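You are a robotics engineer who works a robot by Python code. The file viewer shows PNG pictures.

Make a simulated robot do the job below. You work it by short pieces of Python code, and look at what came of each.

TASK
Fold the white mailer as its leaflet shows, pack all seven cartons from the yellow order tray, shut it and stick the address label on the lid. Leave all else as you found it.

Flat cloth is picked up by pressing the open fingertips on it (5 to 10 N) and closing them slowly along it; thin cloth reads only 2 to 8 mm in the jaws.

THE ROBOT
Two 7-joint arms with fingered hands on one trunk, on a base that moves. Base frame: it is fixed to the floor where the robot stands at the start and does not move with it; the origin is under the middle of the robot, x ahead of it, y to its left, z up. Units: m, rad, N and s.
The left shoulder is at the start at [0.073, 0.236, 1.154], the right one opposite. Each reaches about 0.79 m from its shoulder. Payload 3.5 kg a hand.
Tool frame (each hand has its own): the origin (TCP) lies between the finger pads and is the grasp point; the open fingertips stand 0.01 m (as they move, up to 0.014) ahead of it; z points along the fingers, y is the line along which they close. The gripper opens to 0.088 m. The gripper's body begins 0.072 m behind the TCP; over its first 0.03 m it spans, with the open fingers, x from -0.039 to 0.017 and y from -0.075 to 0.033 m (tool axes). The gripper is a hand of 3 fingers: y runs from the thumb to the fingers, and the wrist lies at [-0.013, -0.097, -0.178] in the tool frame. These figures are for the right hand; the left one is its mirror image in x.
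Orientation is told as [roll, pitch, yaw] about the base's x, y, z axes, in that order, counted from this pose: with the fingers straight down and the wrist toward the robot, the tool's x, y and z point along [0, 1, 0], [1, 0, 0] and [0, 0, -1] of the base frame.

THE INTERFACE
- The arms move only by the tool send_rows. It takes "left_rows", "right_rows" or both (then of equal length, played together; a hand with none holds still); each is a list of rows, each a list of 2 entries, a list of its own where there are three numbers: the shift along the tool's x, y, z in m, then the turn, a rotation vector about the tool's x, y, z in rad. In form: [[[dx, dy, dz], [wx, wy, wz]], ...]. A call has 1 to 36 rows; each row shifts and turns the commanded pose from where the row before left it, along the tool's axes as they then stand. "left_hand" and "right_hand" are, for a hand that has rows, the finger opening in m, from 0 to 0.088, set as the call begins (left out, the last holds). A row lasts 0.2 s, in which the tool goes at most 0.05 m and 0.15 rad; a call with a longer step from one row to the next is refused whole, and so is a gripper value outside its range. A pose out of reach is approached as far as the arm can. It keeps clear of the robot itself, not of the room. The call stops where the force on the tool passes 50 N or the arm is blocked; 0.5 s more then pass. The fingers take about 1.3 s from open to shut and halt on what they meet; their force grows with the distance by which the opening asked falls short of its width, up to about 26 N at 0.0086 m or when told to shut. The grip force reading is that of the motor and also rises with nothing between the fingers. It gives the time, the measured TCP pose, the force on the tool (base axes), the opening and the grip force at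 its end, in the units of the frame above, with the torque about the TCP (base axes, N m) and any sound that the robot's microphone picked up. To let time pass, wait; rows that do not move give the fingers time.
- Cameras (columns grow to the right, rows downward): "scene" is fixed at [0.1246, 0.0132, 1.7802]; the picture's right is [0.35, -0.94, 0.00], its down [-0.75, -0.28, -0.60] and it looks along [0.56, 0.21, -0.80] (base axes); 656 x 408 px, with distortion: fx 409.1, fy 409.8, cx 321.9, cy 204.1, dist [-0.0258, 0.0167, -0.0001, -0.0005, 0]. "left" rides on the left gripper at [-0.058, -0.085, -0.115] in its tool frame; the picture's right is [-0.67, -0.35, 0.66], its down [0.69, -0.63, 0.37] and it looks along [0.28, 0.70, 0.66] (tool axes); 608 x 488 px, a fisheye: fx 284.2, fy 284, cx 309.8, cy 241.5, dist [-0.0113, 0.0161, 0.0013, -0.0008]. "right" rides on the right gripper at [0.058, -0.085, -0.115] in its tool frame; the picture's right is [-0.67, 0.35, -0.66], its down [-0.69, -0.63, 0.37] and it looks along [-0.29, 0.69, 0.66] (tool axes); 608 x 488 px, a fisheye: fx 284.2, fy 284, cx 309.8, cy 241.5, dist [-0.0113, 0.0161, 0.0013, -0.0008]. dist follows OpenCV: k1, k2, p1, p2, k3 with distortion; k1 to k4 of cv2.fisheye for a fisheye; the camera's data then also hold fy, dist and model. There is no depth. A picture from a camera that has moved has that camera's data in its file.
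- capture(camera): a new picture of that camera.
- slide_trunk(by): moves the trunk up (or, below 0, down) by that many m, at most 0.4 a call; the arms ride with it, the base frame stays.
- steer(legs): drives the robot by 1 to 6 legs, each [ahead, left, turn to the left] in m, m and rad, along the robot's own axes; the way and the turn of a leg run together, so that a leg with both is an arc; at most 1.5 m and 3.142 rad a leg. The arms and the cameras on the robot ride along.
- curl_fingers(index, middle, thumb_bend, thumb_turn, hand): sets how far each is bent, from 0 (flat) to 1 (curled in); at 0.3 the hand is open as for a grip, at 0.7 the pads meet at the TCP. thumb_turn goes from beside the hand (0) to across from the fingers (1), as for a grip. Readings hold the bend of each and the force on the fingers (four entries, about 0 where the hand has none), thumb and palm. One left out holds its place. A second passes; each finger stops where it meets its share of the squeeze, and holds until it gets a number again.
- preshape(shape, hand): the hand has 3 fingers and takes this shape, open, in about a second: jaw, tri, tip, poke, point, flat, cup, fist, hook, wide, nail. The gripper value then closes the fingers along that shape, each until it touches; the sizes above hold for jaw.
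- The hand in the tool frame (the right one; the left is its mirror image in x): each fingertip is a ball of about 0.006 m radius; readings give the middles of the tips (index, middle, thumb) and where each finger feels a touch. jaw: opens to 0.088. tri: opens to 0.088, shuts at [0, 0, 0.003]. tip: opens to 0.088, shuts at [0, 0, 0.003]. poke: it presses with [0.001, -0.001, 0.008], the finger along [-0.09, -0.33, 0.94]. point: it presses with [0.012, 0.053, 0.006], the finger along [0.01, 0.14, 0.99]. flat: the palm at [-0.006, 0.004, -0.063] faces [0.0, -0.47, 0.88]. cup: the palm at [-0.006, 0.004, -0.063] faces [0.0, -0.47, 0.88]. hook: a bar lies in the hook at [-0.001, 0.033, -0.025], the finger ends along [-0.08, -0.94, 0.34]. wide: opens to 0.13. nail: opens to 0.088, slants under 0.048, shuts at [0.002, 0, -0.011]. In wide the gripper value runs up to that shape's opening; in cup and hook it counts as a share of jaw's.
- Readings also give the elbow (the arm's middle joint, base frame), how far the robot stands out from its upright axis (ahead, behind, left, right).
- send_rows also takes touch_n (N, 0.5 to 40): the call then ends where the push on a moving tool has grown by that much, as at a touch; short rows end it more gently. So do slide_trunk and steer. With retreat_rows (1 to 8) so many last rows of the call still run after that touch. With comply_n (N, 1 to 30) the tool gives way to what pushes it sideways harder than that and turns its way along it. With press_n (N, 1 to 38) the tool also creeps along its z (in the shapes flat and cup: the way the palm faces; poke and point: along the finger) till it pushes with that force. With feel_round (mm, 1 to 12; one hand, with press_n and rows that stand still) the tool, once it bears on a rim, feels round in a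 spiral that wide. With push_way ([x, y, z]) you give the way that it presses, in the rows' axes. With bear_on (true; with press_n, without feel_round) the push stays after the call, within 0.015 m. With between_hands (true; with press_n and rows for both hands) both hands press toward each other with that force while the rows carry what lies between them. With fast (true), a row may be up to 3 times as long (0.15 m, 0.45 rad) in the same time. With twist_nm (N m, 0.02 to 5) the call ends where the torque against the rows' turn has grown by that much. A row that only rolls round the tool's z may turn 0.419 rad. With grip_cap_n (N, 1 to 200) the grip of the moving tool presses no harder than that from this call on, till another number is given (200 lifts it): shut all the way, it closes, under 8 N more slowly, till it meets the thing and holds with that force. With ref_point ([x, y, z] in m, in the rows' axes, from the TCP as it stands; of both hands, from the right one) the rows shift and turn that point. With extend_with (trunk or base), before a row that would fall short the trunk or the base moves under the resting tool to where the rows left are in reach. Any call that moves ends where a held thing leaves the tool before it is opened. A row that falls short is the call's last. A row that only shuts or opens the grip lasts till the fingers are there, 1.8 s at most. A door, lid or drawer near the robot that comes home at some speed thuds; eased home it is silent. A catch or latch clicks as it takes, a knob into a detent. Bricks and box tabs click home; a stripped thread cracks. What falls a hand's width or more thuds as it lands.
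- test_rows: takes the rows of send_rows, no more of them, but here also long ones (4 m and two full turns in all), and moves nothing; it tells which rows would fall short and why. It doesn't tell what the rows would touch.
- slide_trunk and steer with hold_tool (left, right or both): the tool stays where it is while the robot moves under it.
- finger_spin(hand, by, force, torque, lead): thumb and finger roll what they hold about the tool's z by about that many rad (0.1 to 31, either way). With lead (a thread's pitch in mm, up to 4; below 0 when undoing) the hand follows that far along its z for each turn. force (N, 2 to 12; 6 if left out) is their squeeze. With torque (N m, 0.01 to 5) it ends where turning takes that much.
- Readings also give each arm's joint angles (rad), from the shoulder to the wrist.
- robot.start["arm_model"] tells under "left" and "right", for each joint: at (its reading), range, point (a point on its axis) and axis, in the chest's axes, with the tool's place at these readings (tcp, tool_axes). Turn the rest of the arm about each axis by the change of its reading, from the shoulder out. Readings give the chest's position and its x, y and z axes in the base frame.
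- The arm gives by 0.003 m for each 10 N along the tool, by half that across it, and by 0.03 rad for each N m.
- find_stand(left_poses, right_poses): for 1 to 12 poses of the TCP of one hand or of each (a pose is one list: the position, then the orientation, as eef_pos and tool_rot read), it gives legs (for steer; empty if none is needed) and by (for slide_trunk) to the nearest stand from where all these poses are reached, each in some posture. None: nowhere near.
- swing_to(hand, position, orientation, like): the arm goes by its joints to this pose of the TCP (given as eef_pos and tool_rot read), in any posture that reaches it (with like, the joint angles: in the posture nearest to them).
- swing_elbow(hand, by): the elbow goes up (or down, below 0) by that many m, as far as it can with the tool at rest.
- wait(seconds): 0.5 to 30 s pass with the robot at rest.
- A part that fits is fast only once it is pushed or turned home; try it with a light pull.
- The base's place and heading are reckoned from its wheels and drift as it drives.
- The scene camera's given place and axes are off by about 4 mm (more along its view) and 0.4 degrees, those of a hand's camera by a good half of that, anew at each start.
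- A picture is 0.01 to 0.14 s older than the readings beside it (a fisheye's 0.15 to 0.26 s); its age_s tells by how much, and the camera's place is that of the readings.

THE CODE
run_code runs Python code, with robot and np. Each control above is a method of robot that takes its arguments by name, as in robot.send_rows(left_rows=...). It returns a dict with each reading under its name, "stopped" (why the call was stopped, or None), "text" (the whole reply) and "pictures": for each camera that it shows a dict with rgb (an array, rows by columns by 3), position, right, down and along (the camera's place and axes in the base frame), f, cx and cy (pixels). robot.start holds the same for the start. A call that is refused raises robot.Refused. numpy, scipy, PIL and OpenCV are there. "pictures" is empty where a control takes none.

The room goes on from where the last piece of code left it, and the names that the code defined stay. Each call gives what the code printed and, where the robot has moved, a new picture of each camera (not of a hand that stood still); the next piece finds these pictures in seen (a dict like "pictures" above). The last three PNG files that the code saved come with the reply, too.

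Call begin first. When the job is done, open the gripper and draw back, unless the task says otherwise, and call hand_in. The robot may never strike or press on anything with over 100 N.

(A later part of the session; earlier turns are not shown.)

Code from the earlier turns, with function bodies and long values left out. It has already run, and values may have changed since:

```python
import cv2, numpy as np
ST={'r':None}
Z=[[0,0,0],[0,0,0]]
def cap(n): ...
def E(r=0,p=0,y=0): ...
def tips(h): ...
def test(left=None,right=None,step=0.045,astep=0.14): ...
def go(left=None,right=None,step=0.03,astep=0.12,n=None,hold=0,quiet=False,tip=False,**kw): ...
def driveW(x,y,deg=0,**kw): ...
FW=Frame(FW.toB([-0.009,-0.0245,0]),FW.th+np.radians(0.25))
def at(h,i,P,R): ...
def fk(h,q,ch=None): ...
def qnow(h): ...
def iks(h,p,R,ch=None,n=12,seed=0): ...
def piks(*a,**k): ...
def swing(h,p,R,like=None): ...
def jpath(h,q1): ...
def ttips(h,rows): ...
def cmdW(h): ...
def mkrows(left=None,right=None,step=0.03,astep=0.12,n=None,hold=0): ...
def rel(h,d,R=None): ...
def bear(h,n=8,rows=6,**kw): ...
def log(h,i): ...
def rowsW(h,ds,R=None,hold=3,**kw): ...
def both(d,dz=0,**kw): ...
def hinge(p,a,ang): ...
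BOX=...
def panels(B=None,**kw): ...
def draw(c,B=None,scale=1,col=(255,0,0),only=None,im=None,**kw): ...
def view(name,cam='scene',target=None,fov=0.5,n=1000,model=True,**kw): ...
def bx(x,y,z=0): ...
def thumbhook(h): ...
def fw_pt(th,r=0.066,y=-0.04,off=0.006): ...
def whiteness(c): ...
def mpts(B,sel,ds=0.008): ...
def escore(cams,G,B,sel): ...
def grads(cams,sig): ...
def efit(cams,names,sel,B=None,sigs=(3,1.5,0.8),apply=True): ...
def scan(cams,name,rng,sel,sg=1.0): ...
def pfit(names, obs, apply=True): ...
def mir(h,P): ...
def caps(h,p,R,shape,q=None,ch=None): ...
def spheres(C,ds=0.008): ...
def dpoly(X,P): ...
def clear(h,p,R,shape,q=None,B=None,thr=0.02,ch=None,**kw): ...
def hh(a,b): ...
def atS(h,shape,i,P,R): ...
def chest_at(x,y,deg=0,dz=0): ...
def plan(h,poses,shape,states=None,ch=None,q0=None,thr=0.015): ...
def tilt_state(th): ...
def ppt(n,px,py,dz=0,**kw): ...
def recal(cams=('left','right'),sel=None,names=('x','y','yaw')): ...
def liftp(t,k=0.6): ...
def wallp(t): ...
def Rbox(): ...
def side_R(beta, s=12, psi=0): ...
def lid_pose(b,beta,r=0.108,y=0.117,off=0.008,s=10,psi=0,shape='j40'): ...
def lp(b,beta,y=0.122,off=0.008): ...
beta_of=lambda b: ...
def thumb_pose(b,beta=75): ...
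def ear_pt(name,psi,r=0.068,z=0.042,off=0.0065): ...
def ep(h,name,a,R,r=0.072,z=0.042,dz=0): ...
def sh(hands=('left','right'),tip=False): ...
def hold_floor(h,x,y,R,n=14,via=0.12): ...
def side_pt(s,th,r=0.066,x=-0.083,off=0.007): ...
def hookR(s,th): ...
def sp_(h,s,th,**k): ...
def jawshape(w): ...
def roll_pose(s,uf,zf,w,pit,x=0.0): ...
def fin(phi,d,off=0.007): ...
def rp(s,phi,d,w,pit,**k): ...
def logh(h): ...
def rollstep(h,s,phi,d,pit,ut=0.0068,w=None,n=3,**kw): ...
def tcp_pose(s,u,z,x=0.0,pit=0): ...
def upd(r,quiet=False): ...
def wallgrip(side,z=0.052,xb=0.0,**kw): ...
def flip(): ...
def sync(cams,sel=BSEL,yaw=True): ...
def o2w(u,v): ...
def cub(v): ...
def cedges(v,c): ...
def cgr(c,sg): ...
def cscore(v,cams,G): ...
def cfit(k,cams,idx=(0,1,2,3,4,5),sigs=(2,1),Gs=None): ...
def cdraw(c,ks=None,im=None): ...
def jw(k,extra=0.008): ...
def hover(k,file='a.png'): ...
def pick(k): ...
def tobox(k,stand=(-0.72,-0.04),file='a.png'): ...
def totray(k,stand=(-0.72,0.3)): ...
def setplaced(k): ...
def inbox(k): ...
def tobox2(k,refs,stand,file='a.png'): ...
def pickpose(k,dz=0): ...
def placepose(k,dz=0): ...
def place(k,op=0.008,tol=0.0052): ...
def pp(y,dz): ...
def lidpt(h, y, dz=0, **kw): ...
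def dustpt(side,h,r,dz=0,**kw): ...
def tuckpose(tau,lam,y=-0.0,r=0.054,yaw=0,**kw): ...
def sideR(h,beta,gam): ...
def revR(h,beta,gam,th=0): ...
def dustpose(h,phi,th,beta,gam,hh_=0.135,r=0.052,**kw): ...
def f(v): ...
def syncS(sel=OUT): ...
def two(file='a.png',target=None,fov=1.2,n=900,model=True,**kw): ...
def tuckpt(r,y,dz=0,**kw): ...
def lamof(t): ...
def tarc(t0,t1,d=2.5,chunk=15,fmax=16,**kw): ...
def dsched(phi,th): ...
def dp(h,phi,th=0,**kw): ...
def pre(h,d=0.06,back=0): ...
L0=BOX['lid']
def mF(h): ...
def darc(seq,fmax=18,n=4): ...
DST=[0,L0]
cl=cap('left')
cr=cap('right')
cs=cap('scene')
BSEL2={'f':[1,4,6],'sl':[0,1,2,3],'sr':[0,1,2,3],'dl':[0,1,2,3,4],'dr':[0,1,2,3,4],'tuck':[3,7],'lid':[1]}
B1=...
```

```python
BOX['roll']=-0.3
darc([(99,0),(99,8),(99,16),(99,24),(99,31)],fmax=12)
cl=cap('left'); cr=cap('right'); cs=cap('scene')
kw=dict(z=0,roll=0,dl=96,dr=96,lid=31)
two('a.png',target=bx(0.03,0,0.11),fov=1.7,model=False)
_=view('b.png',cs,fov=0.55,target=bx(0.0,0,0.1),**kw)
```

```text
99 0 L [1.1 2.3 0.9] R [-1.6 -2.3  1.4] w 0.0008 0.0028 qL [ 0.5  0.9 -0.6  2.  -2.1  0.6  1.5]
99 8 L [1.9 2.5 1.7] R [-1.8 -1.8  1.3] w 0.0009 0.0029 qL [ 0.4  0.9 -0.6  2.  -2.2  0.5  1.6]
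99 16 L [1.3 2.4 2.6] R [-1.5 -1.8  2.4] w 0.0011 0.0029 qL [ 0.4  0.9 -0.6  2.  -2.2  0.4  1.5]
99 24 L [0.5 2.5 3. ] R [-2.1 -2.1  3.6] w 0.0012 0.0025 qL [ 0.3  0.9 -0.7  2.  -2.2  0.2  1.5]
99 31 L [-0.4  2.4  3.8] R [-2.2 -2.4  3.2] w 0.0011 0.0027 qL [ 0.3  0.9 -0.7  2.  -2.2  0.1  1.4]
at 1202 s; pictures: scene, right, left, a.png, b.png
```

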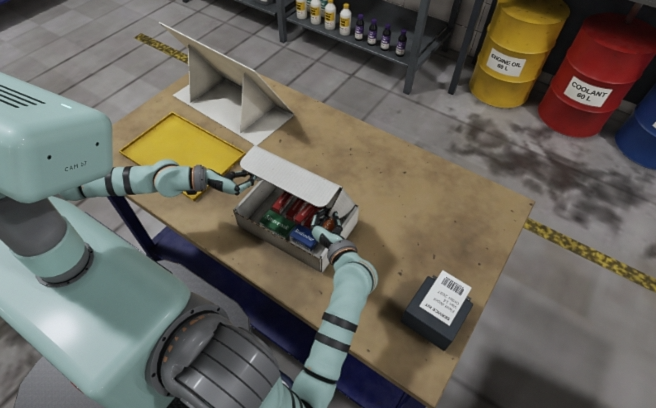

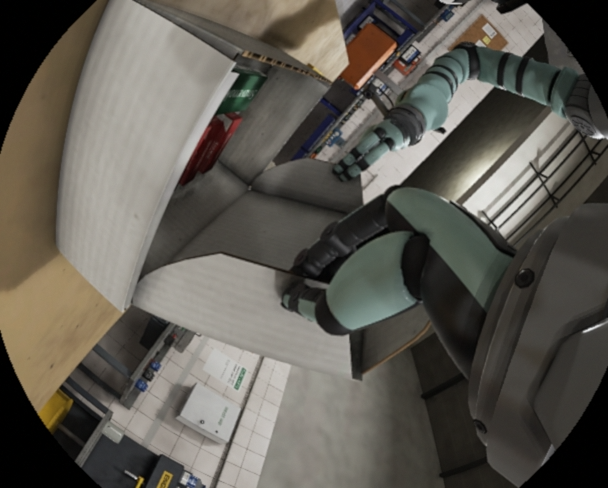

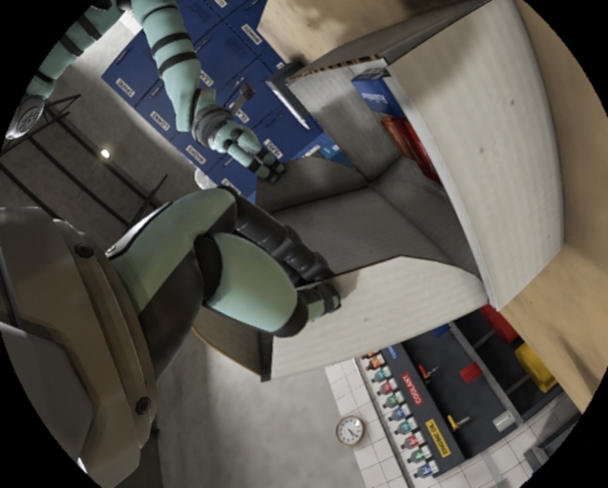

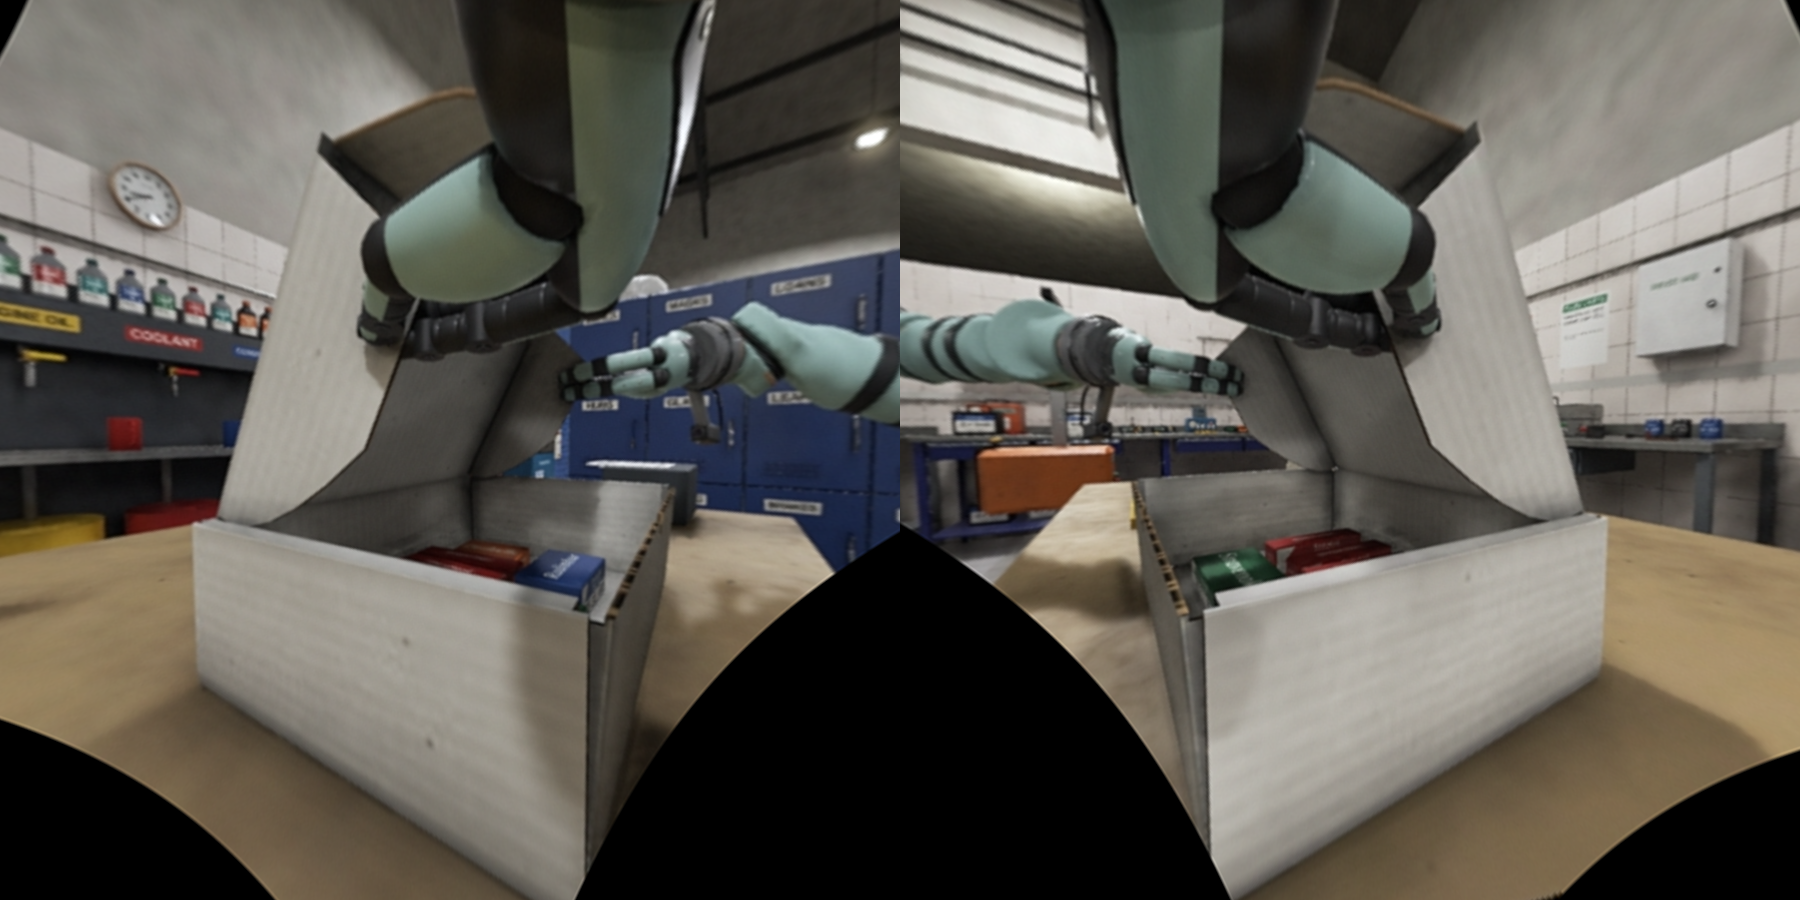

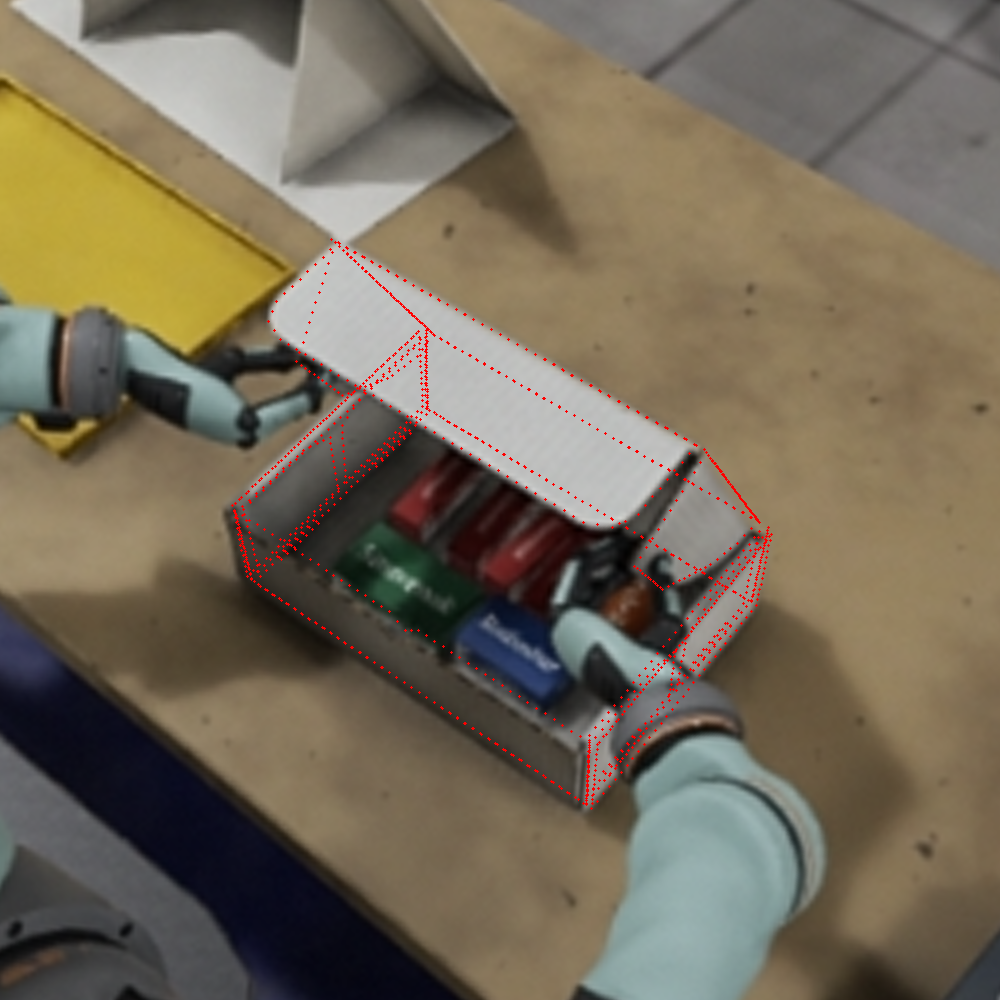

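```python
darc([(99,38),(99,44),(99,49),(98,53)],fmax=12)
logh('left'); logh('right')
cl=cap('left'); cr=cap('right'); cs=cap('scene')
kw=dict(z=0,roll=0,dl=96,dr=96,lid=51)
two('a.png',target=bx(0.0,0,0.10),fov=1.7,**kw)
_=view('b.png',cs,fov=0.55,target=bx(0.0,0,0.1),**kw)
```

```text
99 38 L [-1.3  2.5  4.1] R [-1.  -2.2  1.6] w 0.0012 0.0027 qL [ 0.3  0.9 -0.8  2.  -2.1 -0.1  1.4]
99 44 L [0.1 2.4 2.2] R [-1.7 -2.2  2.4] w 0.0014 0.0027 qL [ 0.3  0.9 -0.9  1.9 -2.1 -0.2  1.4]
99 49 L [-1.   2.   1.2] R [-1.  -2.5  2.9] w 0.0014 0.0027 qL [ 0.3  0.9 -0.9  1.9 -2.2 -0.3  1.5]
98 53 L [-0.5  1.8  1. ] R [-0.4 -2.3  3.1] w 0.0014 0.0027 qL [ 0.3  0.9 -1.   1.9 -2.2 -0.4  1.5]
   tips(box) [[-0.0394, 0.1175, 0.1099], [-0.041, 0.1165, 0.1227], [-0.0398, 0.1273, 0.1155]] F [-0.6  1.8  1. ] ff [18.0, 4.4, 0.0, 0.1, 24.1, 0.1] w 0.0014 g 26.2
   tips(box) [[-0.04, -0.1135, 0.1122], [-0.04, -0.1139, 0.1249], [-0.0391, -0.1225, 0.1152]] F [-0.3 -2.3  3.1] ff [17.2, 6.1, 0.0, 0.0, 25.2, 0.0] w 0.0027 g 25.3
at 1208 s; pictures: scene, right, left, a.png, b.png
```

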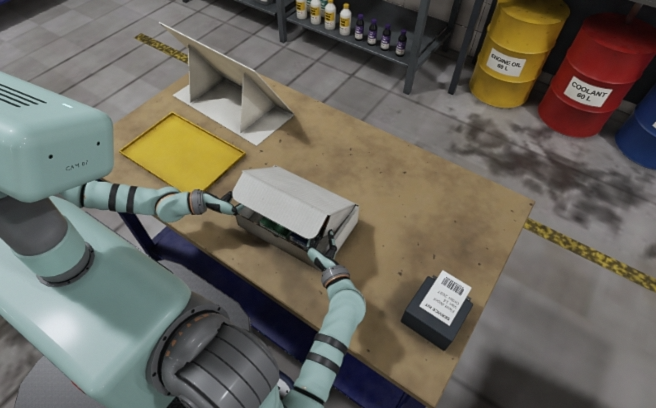

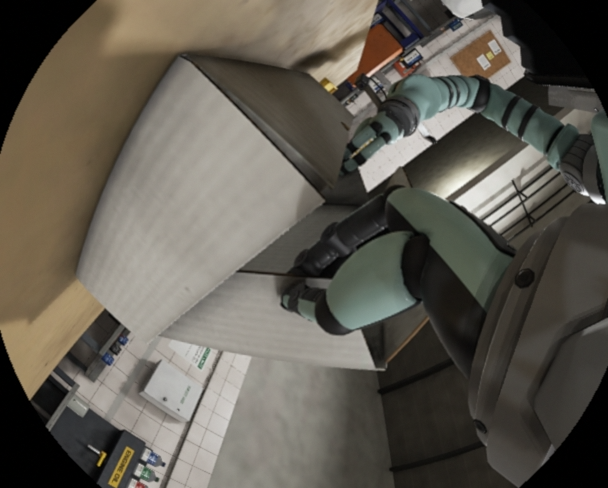

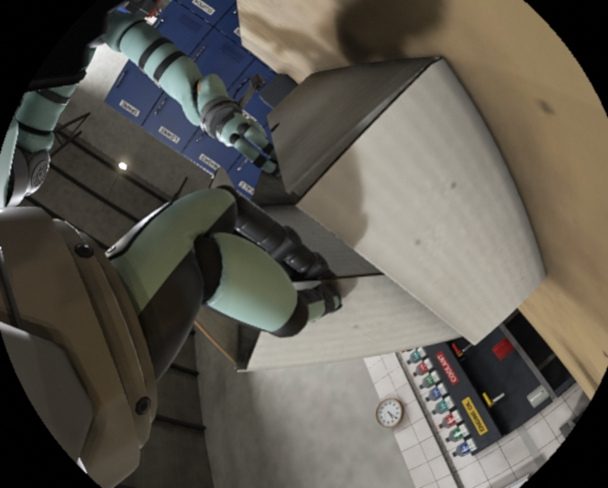

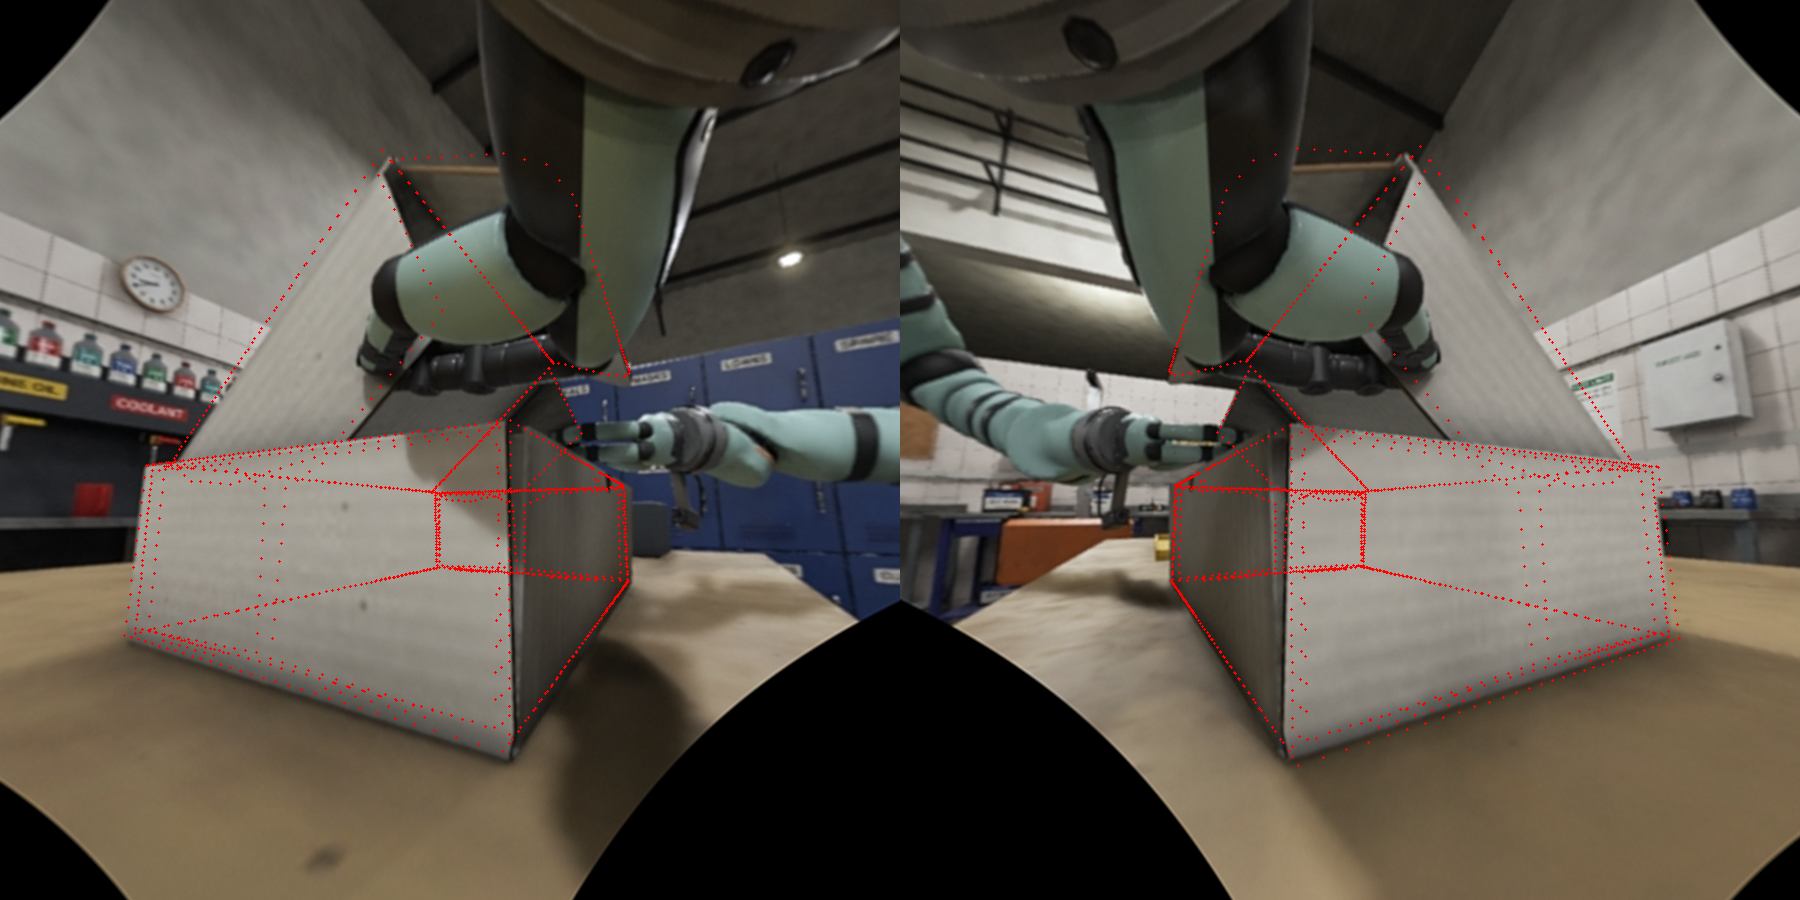

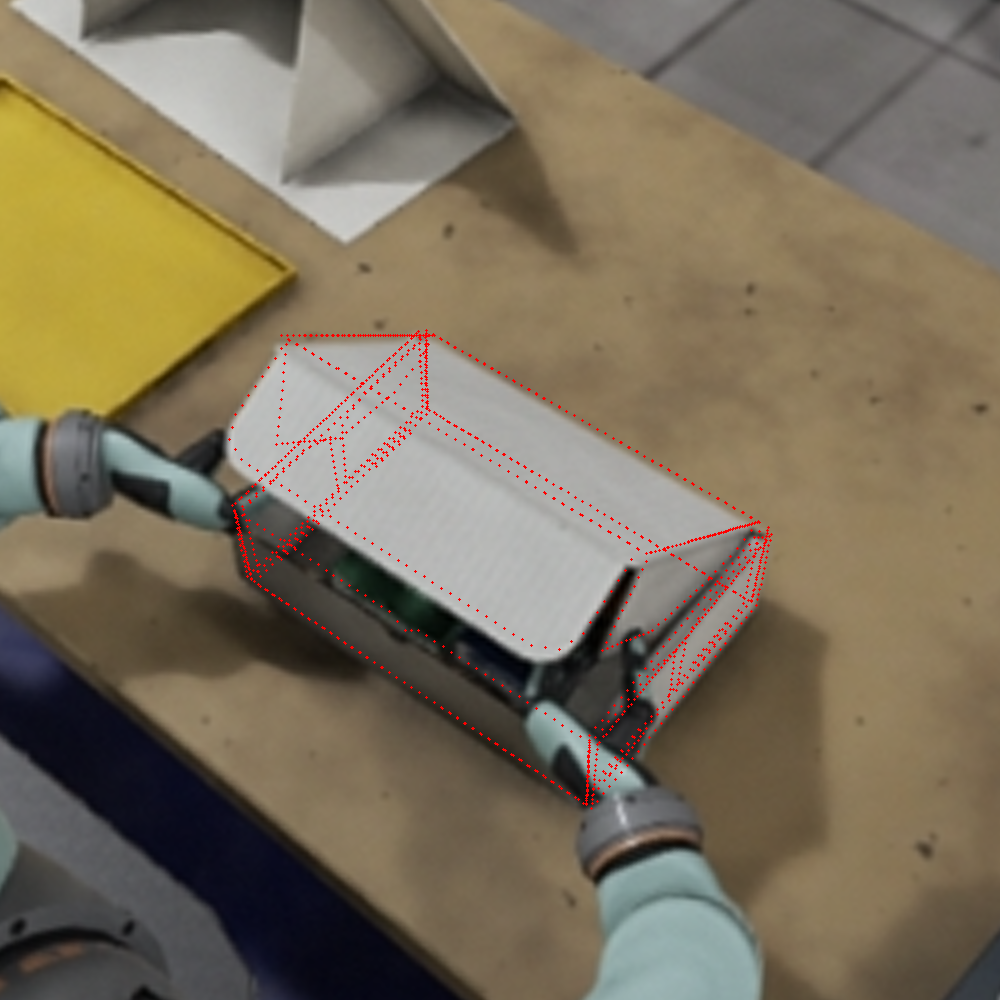

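```python
darc([(97,54.5),(92,54.5),(88,54.5)],fmax=10,n=3)
upd(robot.send_rows(left_rows=[Z]*7,left_hand=0.025)); logh('left'); logh('right')
p,R=cmdW('left')
go(left=[(p+Rbox()@[-0.085,0.012,0.002],R),(p+Rbox()@[-0.1,0.1,0.03],R)],step=0.015,hold=3); logh('right')
two('a.png',target=bx(0.0,0,0.10),fov=1.5,model=False)
```

```text
97 54.5 L [-1.1  1.9  3.2] R [-0.9 -2.1  0.4] w 0.001 0.0027 qL [ 0.3  0.9 -1.   1.9 -2.2 -0.4  1.5]
92 54.5 L [-0.7  1.4  2.1] R [-0.9 -1.   1.4] w 0.001 0.0028 qL [ 0.3  0.9 -1.   1.8 -2.2 -0.4  1.6]
88 54.5 L [-0.2 -6.6 -0.4] R [-1.7  5.4  2. ] w 0.001 0.0025 qL [ 0.4  1.  -1.1  1.8 -2.2 -0.5  1.6]
   tips(box) [[-0.045, 0.109, 0.1049], [-0.0456, 0.111, 0.1218], [-0.0332, 0.1463, 0.1109]] F [-0.2 -0.3 -0.1] ff [0.0, 0.0, 0.0, 0.0, 0.0, 0.0] w 0.0256 g 0.0
   tips(box) [[-0.0404, -0.1244, 0.1077], [-0.0413, -0.1228, 0.1202], [-0.0392, -0.1328, 0.112]] F [-0.   2.6  2.1] ff [18.0, 6.7, 0.0, 0.1, 22.5, 0.1] w 0.0029 g 25.6
left p [-0.3459  0.2691  0.1399] rpy [  90.1   -0.3 -106.3] F [-0.3 -1.2 -0.2] w 0.0256 g 0.0 ff [0.0, 0.0, 0.0, 0.0, 0.1, 0.0] q [ 0.1  1.4 -1.   2.1 -2.2 -0.8  1.8] touch None
   tips(box) [[-0.0409, -0.1247, 0.1072], [-0.0414, -0.1231, 0.1229], [-0.0393, -0.1341, 0.1117]] F [0.5 1.3 1.6] ff [17.3, 7.9, 0.0, 0.0, 23.5, 0.0] w 0.003 g 26.1
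at 1219 s; pictures: scene, right, left, a.png
```

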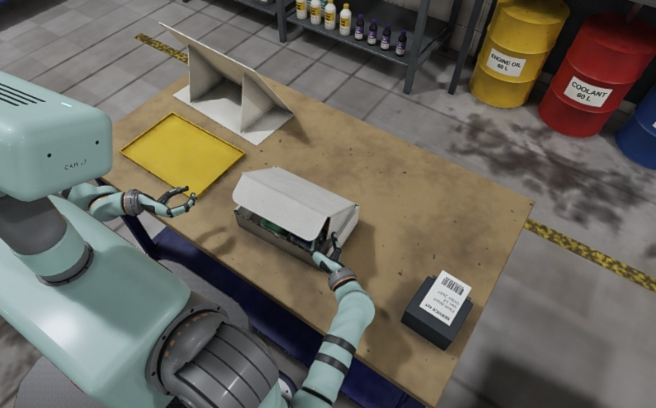

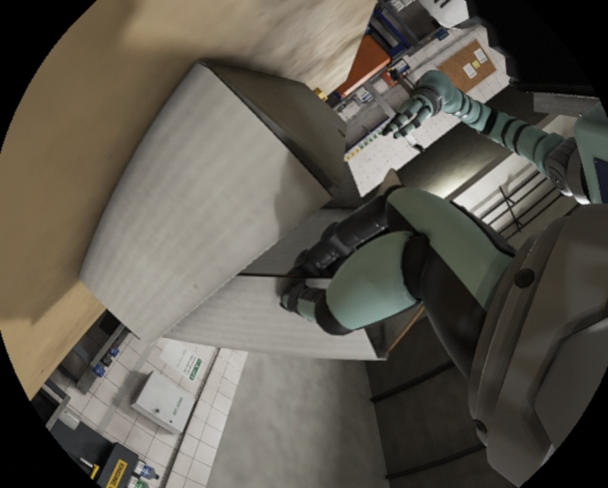

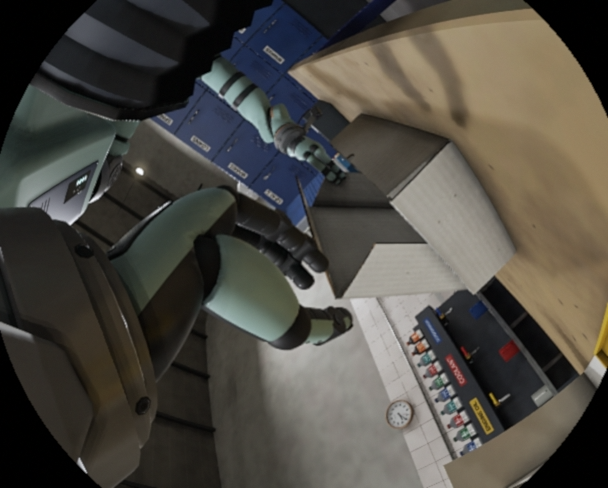

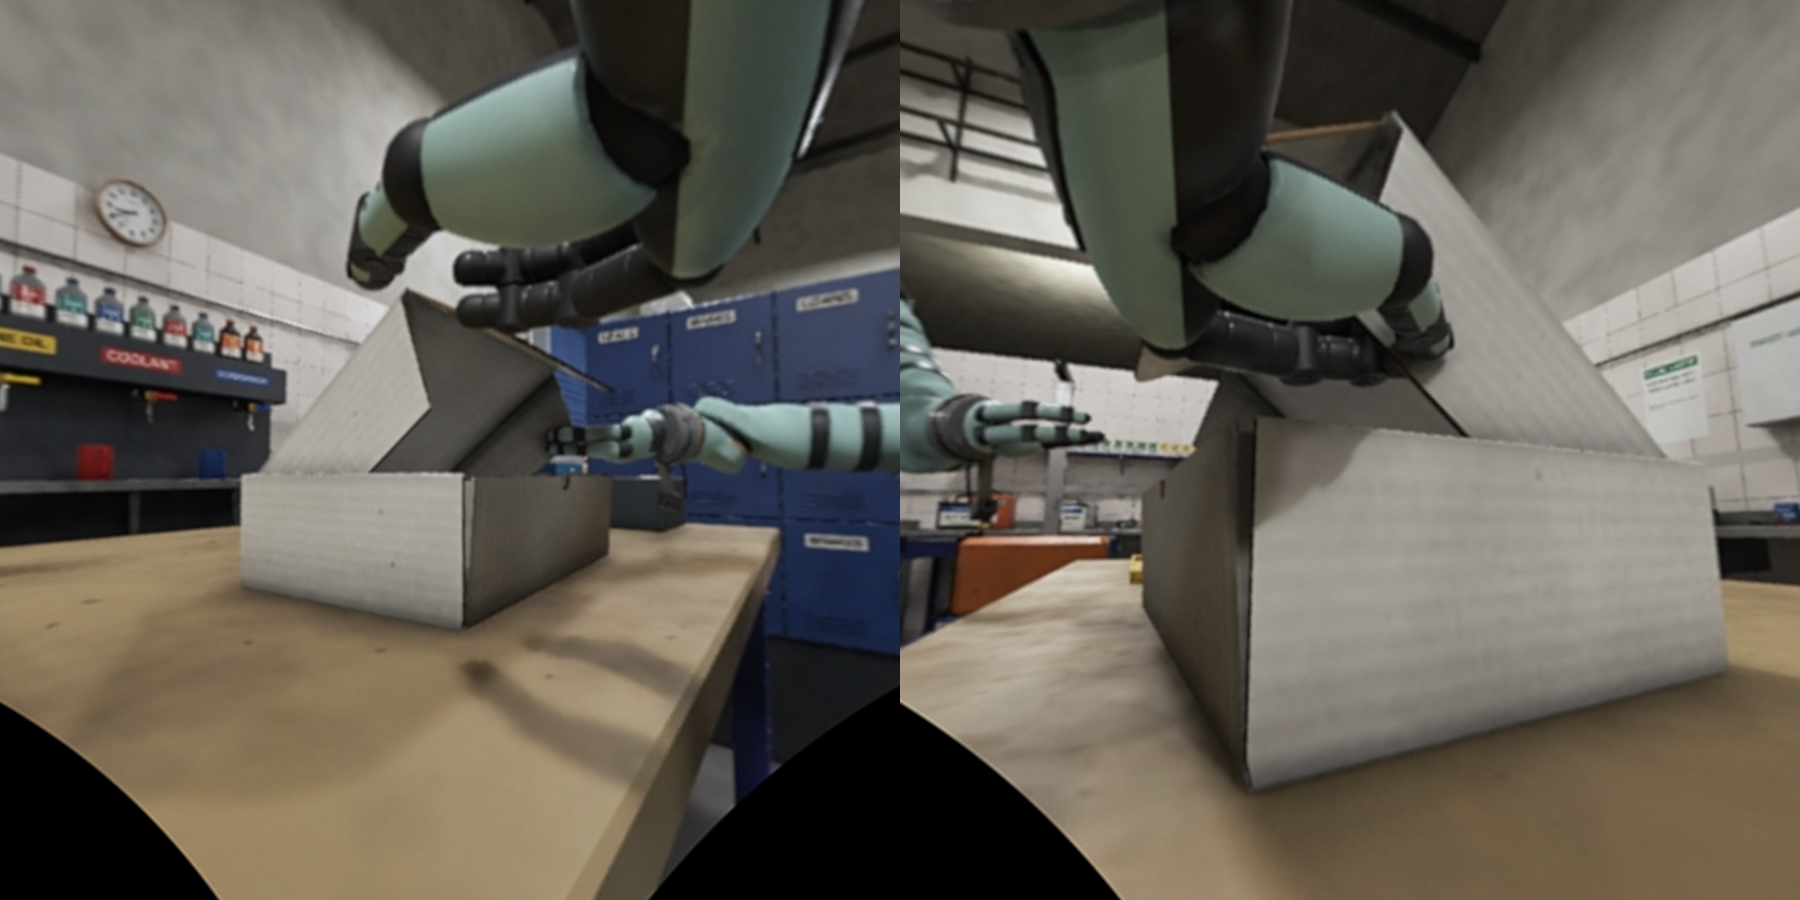

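```python
go(right=[rel('right',Rbox()@[0,0.0015,0])],hold=2,quiet=True)
driveW(-0.755,0.04,0,hold_tool='right'); logh('right')
upd(robot.preshape(shape='point',hand='left'))
BOX.update(z=0,roll=0,dl=91,dr=91,lid=52)
cl=cap('left'); cr=cap('right'); cs=cap('scene')
SEL3={'f':[0,1,4,5,6],'sl':[0,1,2,3],'sr':[0,1,2,3],'lid':[0,1,2],'tuck':[0,3,6]}
efit([cl,cr,cs],['x','y','yaw','lid','tuck'],SEL3)
two('a.png',target=bx(0.0,0,0.10),fov=1.3)
def lidpose(th,d=0.07,y=0.02,dz=0.0,R=None):
    R=Rbox()@E(10,0,-75) if R is None else R
    return atS('left','point',0,lidpt(d,y,-0.0075-dz,lid=th),R)
qs=plan('left',[lidpose(52,dz=0.05),lidpose(52),lidpose(66),lidpose(90)],'point',[dict(lid=52),dict(lid=52),dict(lid=66,tuck=100),dict(lid=90,tuck=90)],thr=0.03,q0=np.array([0.8,0.6,-0.7,1.2,1.8,-1.3,-0.6]))
test(left=[(np.array([-0.33,0.3,0.24]),E(45,0,-90)),(np.array([-0.22,0.22,0.25]),E(10,0,-75)),lidpose(52,dz=0.05),lidpose(52)])
```

```text
base [-0.756  0.042 -0.629]
   tips(box) [[-0.0403, -0.1264, 0.1059], [-0.0413, -0.1234, 0.1219], [-0.0388, -0.1345, 0.111]] F [-0.6  1.7  1.5] ff [17.9, 5.2, 0.0, 0.0, 22.4, 0.1] w 0.0027 g 26.0
{'x': -0.1995, 'y': 0.0418, 'yaw': 1.9914, 'lid': 54.696, 'tuck': 66.619} score 7.24
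left 0 q [ 1.1  0.4 -0.6  0.9  1.6 -1.4 -0.5] err 0.000 m 0.78 {}
left 1 q [ 1.   0.4 -0.6  1.1  1.5 -1.3 -0.4] err 0.000 m 0.81 {'index-lid': 1, 'thumb-lid': 9, 'thumb-dl': 24, 'middle-lid': 27}
left 2 q [ 0.9  0.4 -0.6  1.1  1.5 -1.3 -0.4] err 0.000 m 0.82 {'index-lid': 1, 'thumb-lid': 14, 'middle-lid': 29}
left 3 q [ 0.9  0.4 -0.6  1.1  1.5 -1.2 -0.5] err 0.000 m 0.81 {'index-lid': 1, 'thumb-lid': 22, 'middle-lid': 28}
every row is in reach
at 1224 s; pictures: scene, left, a.png
```

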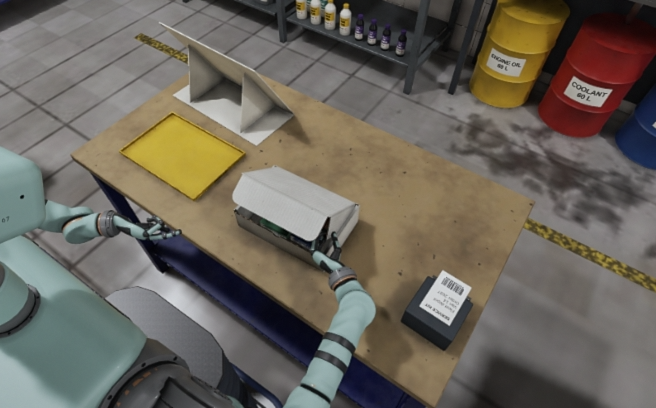

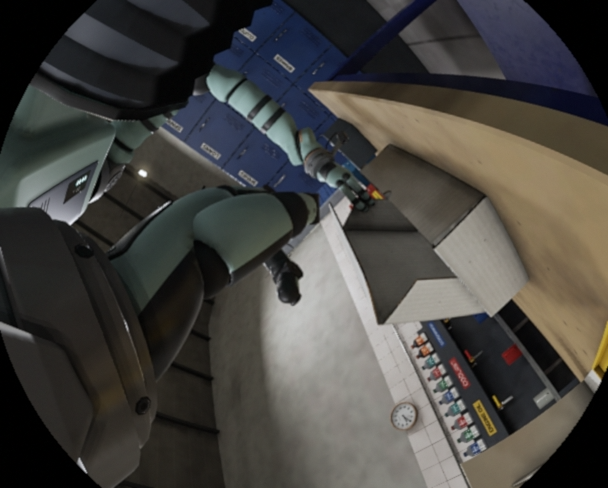

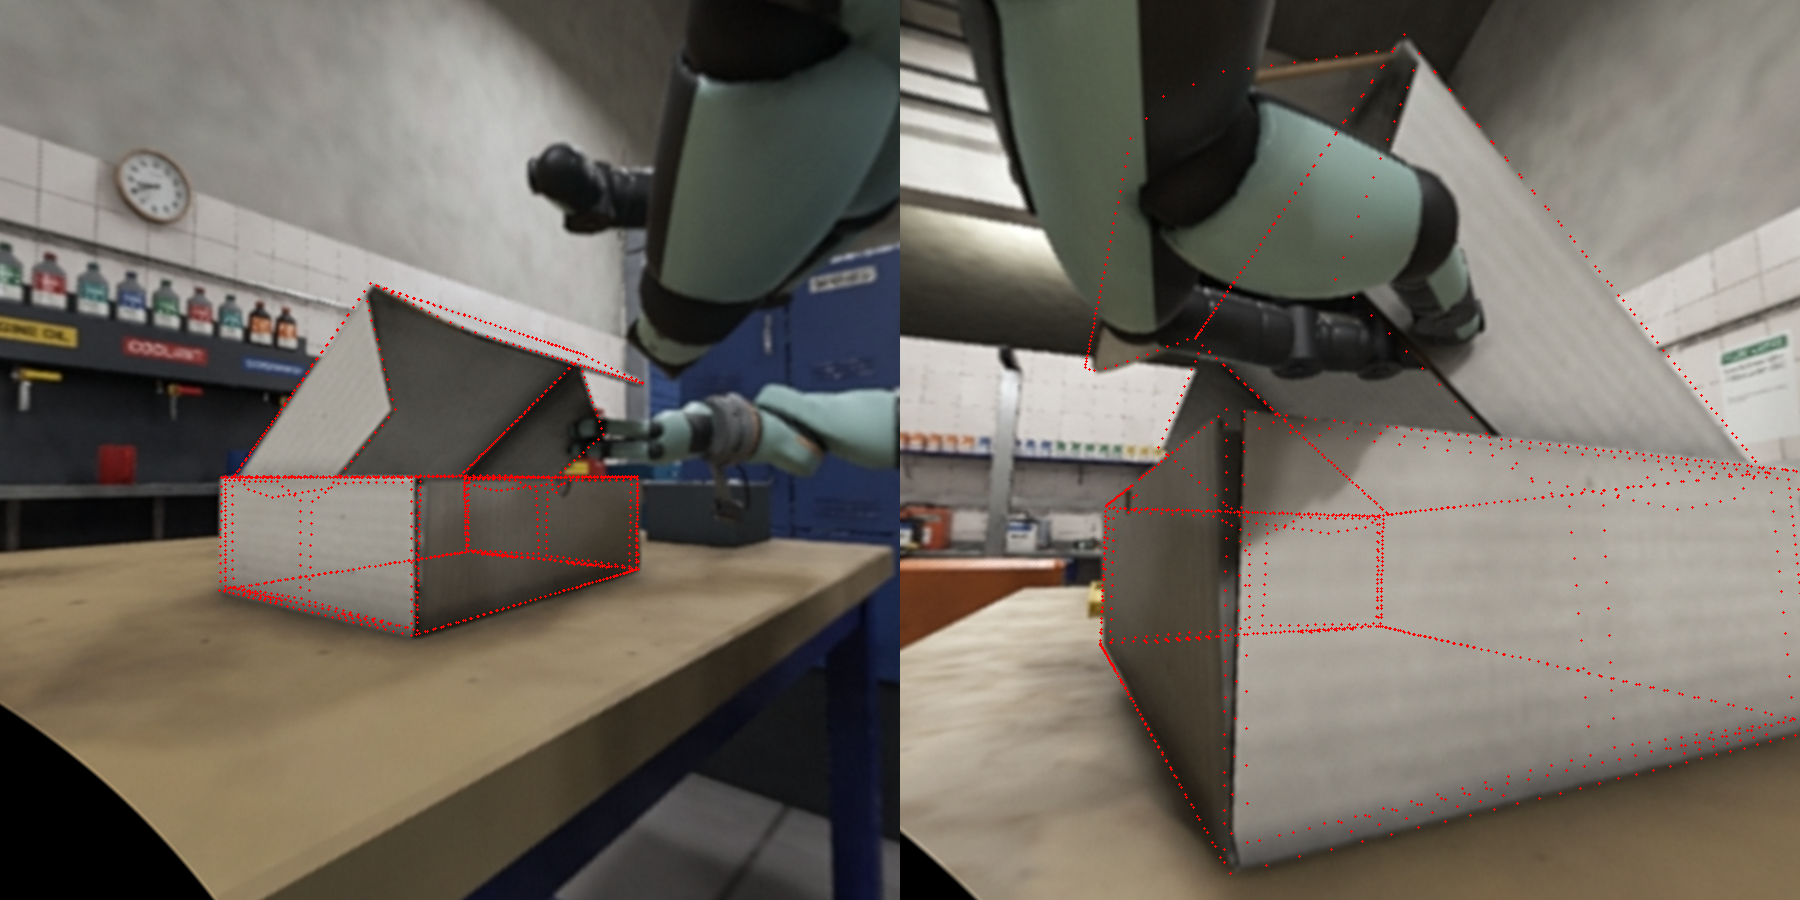

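```python
RLID=Rbox()@E(3,0,-80)
def lidpose(th,d=0.07,y=0.02,dz=0.0):
    return at('left',0,lidpt(d,y,-0.0075-dz,lid=th),RLID)
upd(robot.wait(seconds=1.5))
go(left=[(np.array([-0.35,0.3,0.25]),E(45,0,-90)),(np.array([-0.22,0.22,0.26]),RLID),(lidpose(54.7)[0]+[0.01,0,0.07],RLID),lidpose(54.7,dz=0.015)],hold=2)
go(left=[lidpose(54.7,dz=-0.004)],step=0.003,touch_n=2.5); logh('left'); logh('right')
def lidlocal(P,**kw):
    M=panels(**kw)['lid'][1]; return (np.linalg.inv(M)@[*P,1])[:3]-[0.171,0,0.001]
print(lidlocal(tips('left')[0]))
```

```text
left p [-0.1453  0.1182  0.1412] rpy [  3.    0.1 -78. ] F [0.5 0.  0.4] w 0.0 g 0.1 ff [0.1, 0.0, 0.1, 0.1, 0.1, 0.0] q [ 1.7  0.5 -2.2  0.8 -0.2  0.8  1.4] touch None
STOPPED: stopped in row 7 (left hand): the force on the tool changed by as much as was asked; the commanded pose now lies on the row's line, as far along as the tool got
left p [-0.1556  0.118   0.1276] rpy [  3.    0.1 -78. ] F [0.4 0.4 1.2] w 0.0 g 0.0 ff [0.6, 0.1, 0.0, 0.0, 0.0, 0.0] q [ 1.6  0.5 -2.2  0.9 -0.2  0.8  1.4] touch [[-0.0154, 0.055, 0.0038], None, None]
   tips(box) [[0.0455, 0.0206, 0.1263], [0.0508, 0.0815, 0.1756], [0.0347, 0.0466, 0.1499]] F [0.4 0.4 1.2] ff [0.6, 0.1, 0.0, 0.0, 0.0, 0.0] w 0.0 g 0.0
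   tips(box) [[-0.0382, -0.1247, 0.1062], [-0.0382, -0.1251, 0.121], [-0.0368, -0.1346, 0.1108]] F [-0.8  0.3  0.7] ff [16.4, 6.2, 0.0, 0.1, 21.7, 0.1] w 0.0026 g 26.1
[ 0.0674  0.0206 -0.0069]
at 1233 s; pictures: scene, left
```

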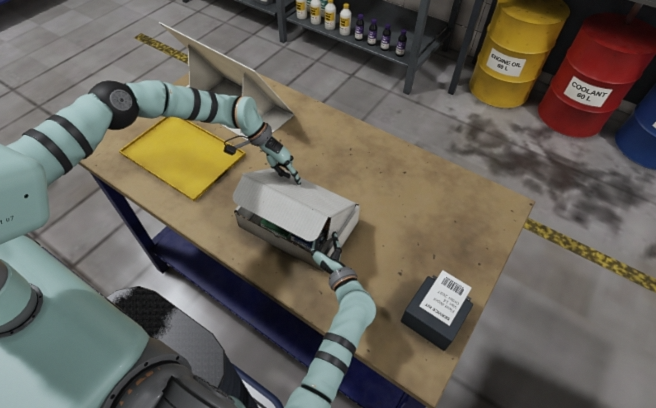

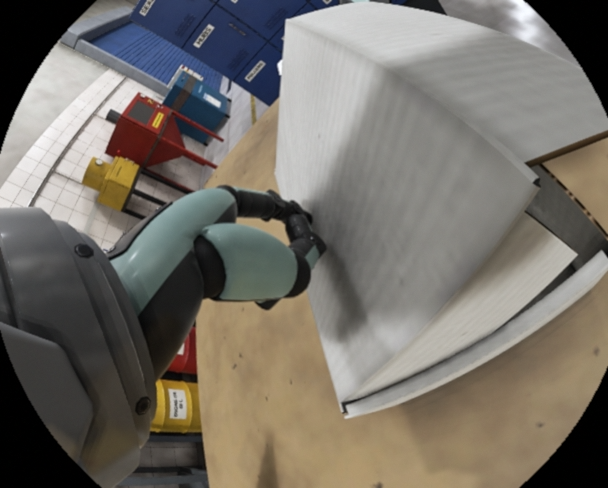

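```python
go(left=[lidpose(54.7,d=0.068,dz=-0.0025)],n=3,hold=2)
upd(robot.send_rows(right_rows=[Z]*7,right_hand=0.025)); logh('right'); logh('left')
p,R=cmdW('right')
go(right=[(p+Rbox()@[-0.085,-0.012,0.002],R),(p+Rbox()@[-0.11,-0.06,0.03],R)],step=0.015,hold=3); logh('left')
upd(robot.preshape(shape='point',hand='right')); upd(robot.wait(seconds=1.5))
cl=cap('left'); cr=cap('right'); cs=cap('scene')
efit([cl,cr,cs],['x','y','yaw','lid','tuck'],SEL3)
two('a.png',target=bx(0.0,0,0.10),fov=1.5); print(lidlocal(tips('left')[0]))
def pushpose(th,tau,r=0.05,y=-0.02,dz=0.0,R=None):
    return atS('right','point',0,tuckpt(r,y,-0.0075-dz,lid=th,tuck=tau),R)
for Rp in (E(0,-35,35),E(0,-50,30),E(0,-20,20)):
    R=Rbox()@Rp; S=[(58,66,0.02),(58,66,0),(60,88,0),(64,106,0),(72,106,0)]
    plan('right',[pushpose(a,b,dz=c,R=R) for a,b,c in S],'point',[dict(lid=a,tuck=b) for a,b,c in S],thr=0.02,q0=np.array([0.5,0.6,-0.5,1.8,1.0,-1.4,0.5]))
    print(hh(('right',*pushpose(58,66,R=R),'point'),('left',*lidpose(58),'point')))
```

```text
left p [-0.1565  0.1178  0.1276] rpy [  2.9  -0.2 -77.9] F [3.4 1.8 3.5] w 0.0805 g 0.1 ff [4.6, 0.0, 0.0, 0.1, 0.1, 0.1] q [ 1.6  0.5 -2.2  0.9 -0.2  0.8  1.5] touch [[-0.0145, 0.0575, 0.0041], None, None]
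   tips(box) [[-0.042, -0.1099, 0.1063], [-0.0418, -0.1109, 0.1219], [-0.0302, -0.1477, 0.111]] F [-0.1 -0.3 -0. ] ff [0.1, 0.1, 0.0, 0.0, 0.0, 0.0] w 0.024 g 0.1
   tips(box) [[0.0407, 0.0211, 0.125], [0.0472, 0.0809, 0.174], [0.0311, 0.046, 0.1485]] F [1.6 0.8 2.5] ff [0.9, 0.0, 0.0, 0.0, 0.1, 0.0] w 0.0805 g 0.0
right p [-0.342  -0.1513  0.141 ] rpy [-89.8   0.  110. ] F [ 0.6 -0.6  0.8] w 0.024 g 0.1 ff [0.0, 0.1, 0.1, 0.1, 0.1, 0.0] q [-0.2  0.4  0.   1.9  2.2 -1.1 -2.7] touch None
   tips(box) [[0.0407, 0.0209, 0.1253], [0.0471, 0.0807, 0.1743], [0.0311, 0.0458, 0.1488]] F [0.5 0.2 1. ] ff [1.2, 0.0, 0.0, 0.1, 0.0, 0.0] w 0.0 g 0.2
{'x': -0.2001, 'y': 0.0395, 'yaw': 2.1642, 'lid': 55.5948, 'tuck': 64.432} score 7.68
[ 0.0699  0.0225 -0.005 ]
right 0 q [ 0.1  0.5 -0.5  2.2  0.5 -0.8  0.4] err 0.000 m 0.35 {}
right 1 q [ 0.1  0.5 -0.6  2.1  0.5 -0.7  0.4] err 0.000 m 0.42 {'index-tuck': 1, 'middle-tuck': 12, 'thumb-tuck': 20}
right 2 q [ 0.2  0.5 -0.6  2.   0.4 -0.6  0.4] err 0.000 m 0.51 {'index-tuck': 1, 'middle-tuck': 17}
right 3 q [ 0.2  0.5 -0.6  1.9  0.4 -0.5  0.4] err 0.000 m 0.60 {'index-tuck': 1, 'middle-tuck': 19}
right 4 q [ 0.2  0.5 -0.7  1.8  0.3 -0.4  0.4] err 0.000 m 0.67 {'index-tuck': 1, 'index-f': 9, 'middle-f': 11, 'middle-tuck': 19}
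('index', 'thumb', 136)
right 0 q [-0.   0.4 -0.5  2.   0.1 -0.3  0.3] err 0.000 m 0.47 {}
right 1 q [ 0.   0.4 -0.5  2.   0.1 -0.3  0.3] err 0.000 m 0.55 {'index-tuck': 1, 'middle-tuck': 6, 'thumb-tuck': 14}
right 2 q [ 0.   0.3 -0.5  1.9  0.  -0.2  0.3] err 0.000 m 0.65 {'index-tuck': 1, 'middle-tuck': 14}
right 3 q [ 0.   0.3 -0.5  1.8 -0.  -0.1  0.3] err 0.000 m 0.73 {'index-tuck': 1, 'middle-tuck': 19}
right 4 q [ 0.   0.3 -0.5  1.7 -0.   0.   0.3] err 0.000 m 0.70 {'index-tuck': 1, 'middle-f': 6, 'index-f': 9, 'thumb-f': 17}
('index', 'thumb', 136)
right 0 q [ 0.3  0.4 -0.6  2.3  0.5 -1.5  1. ] err 0.000 m 0.24 {}
right 1 q [ 0.3  0.4 -0.7  2.2  0.4 -1.4  1. ] err 0.000 m 0.30 {'index-tuck': 1}
right 2 q [ 0.3  0.4 -0.7  2.1  0.4 -1.3  1. ] err 0.000 m 0.38 {'index-tuck': 1}
right 3 q [ 0.3  0.4 -0.7  2.1  0.3 -1.2  1. ] err 0.000 m 0.46 {'index-tuck': 1}
right 4 q [ 0.3  0.5 -0.8  2.   0.2 -1.2  1. ] err 0.000 m 0.51 {'index-tuck': 1, 'index-f': 9}
('index', 'thumb', 136)
at 1243 s; pictures: scene, right, a.png
```

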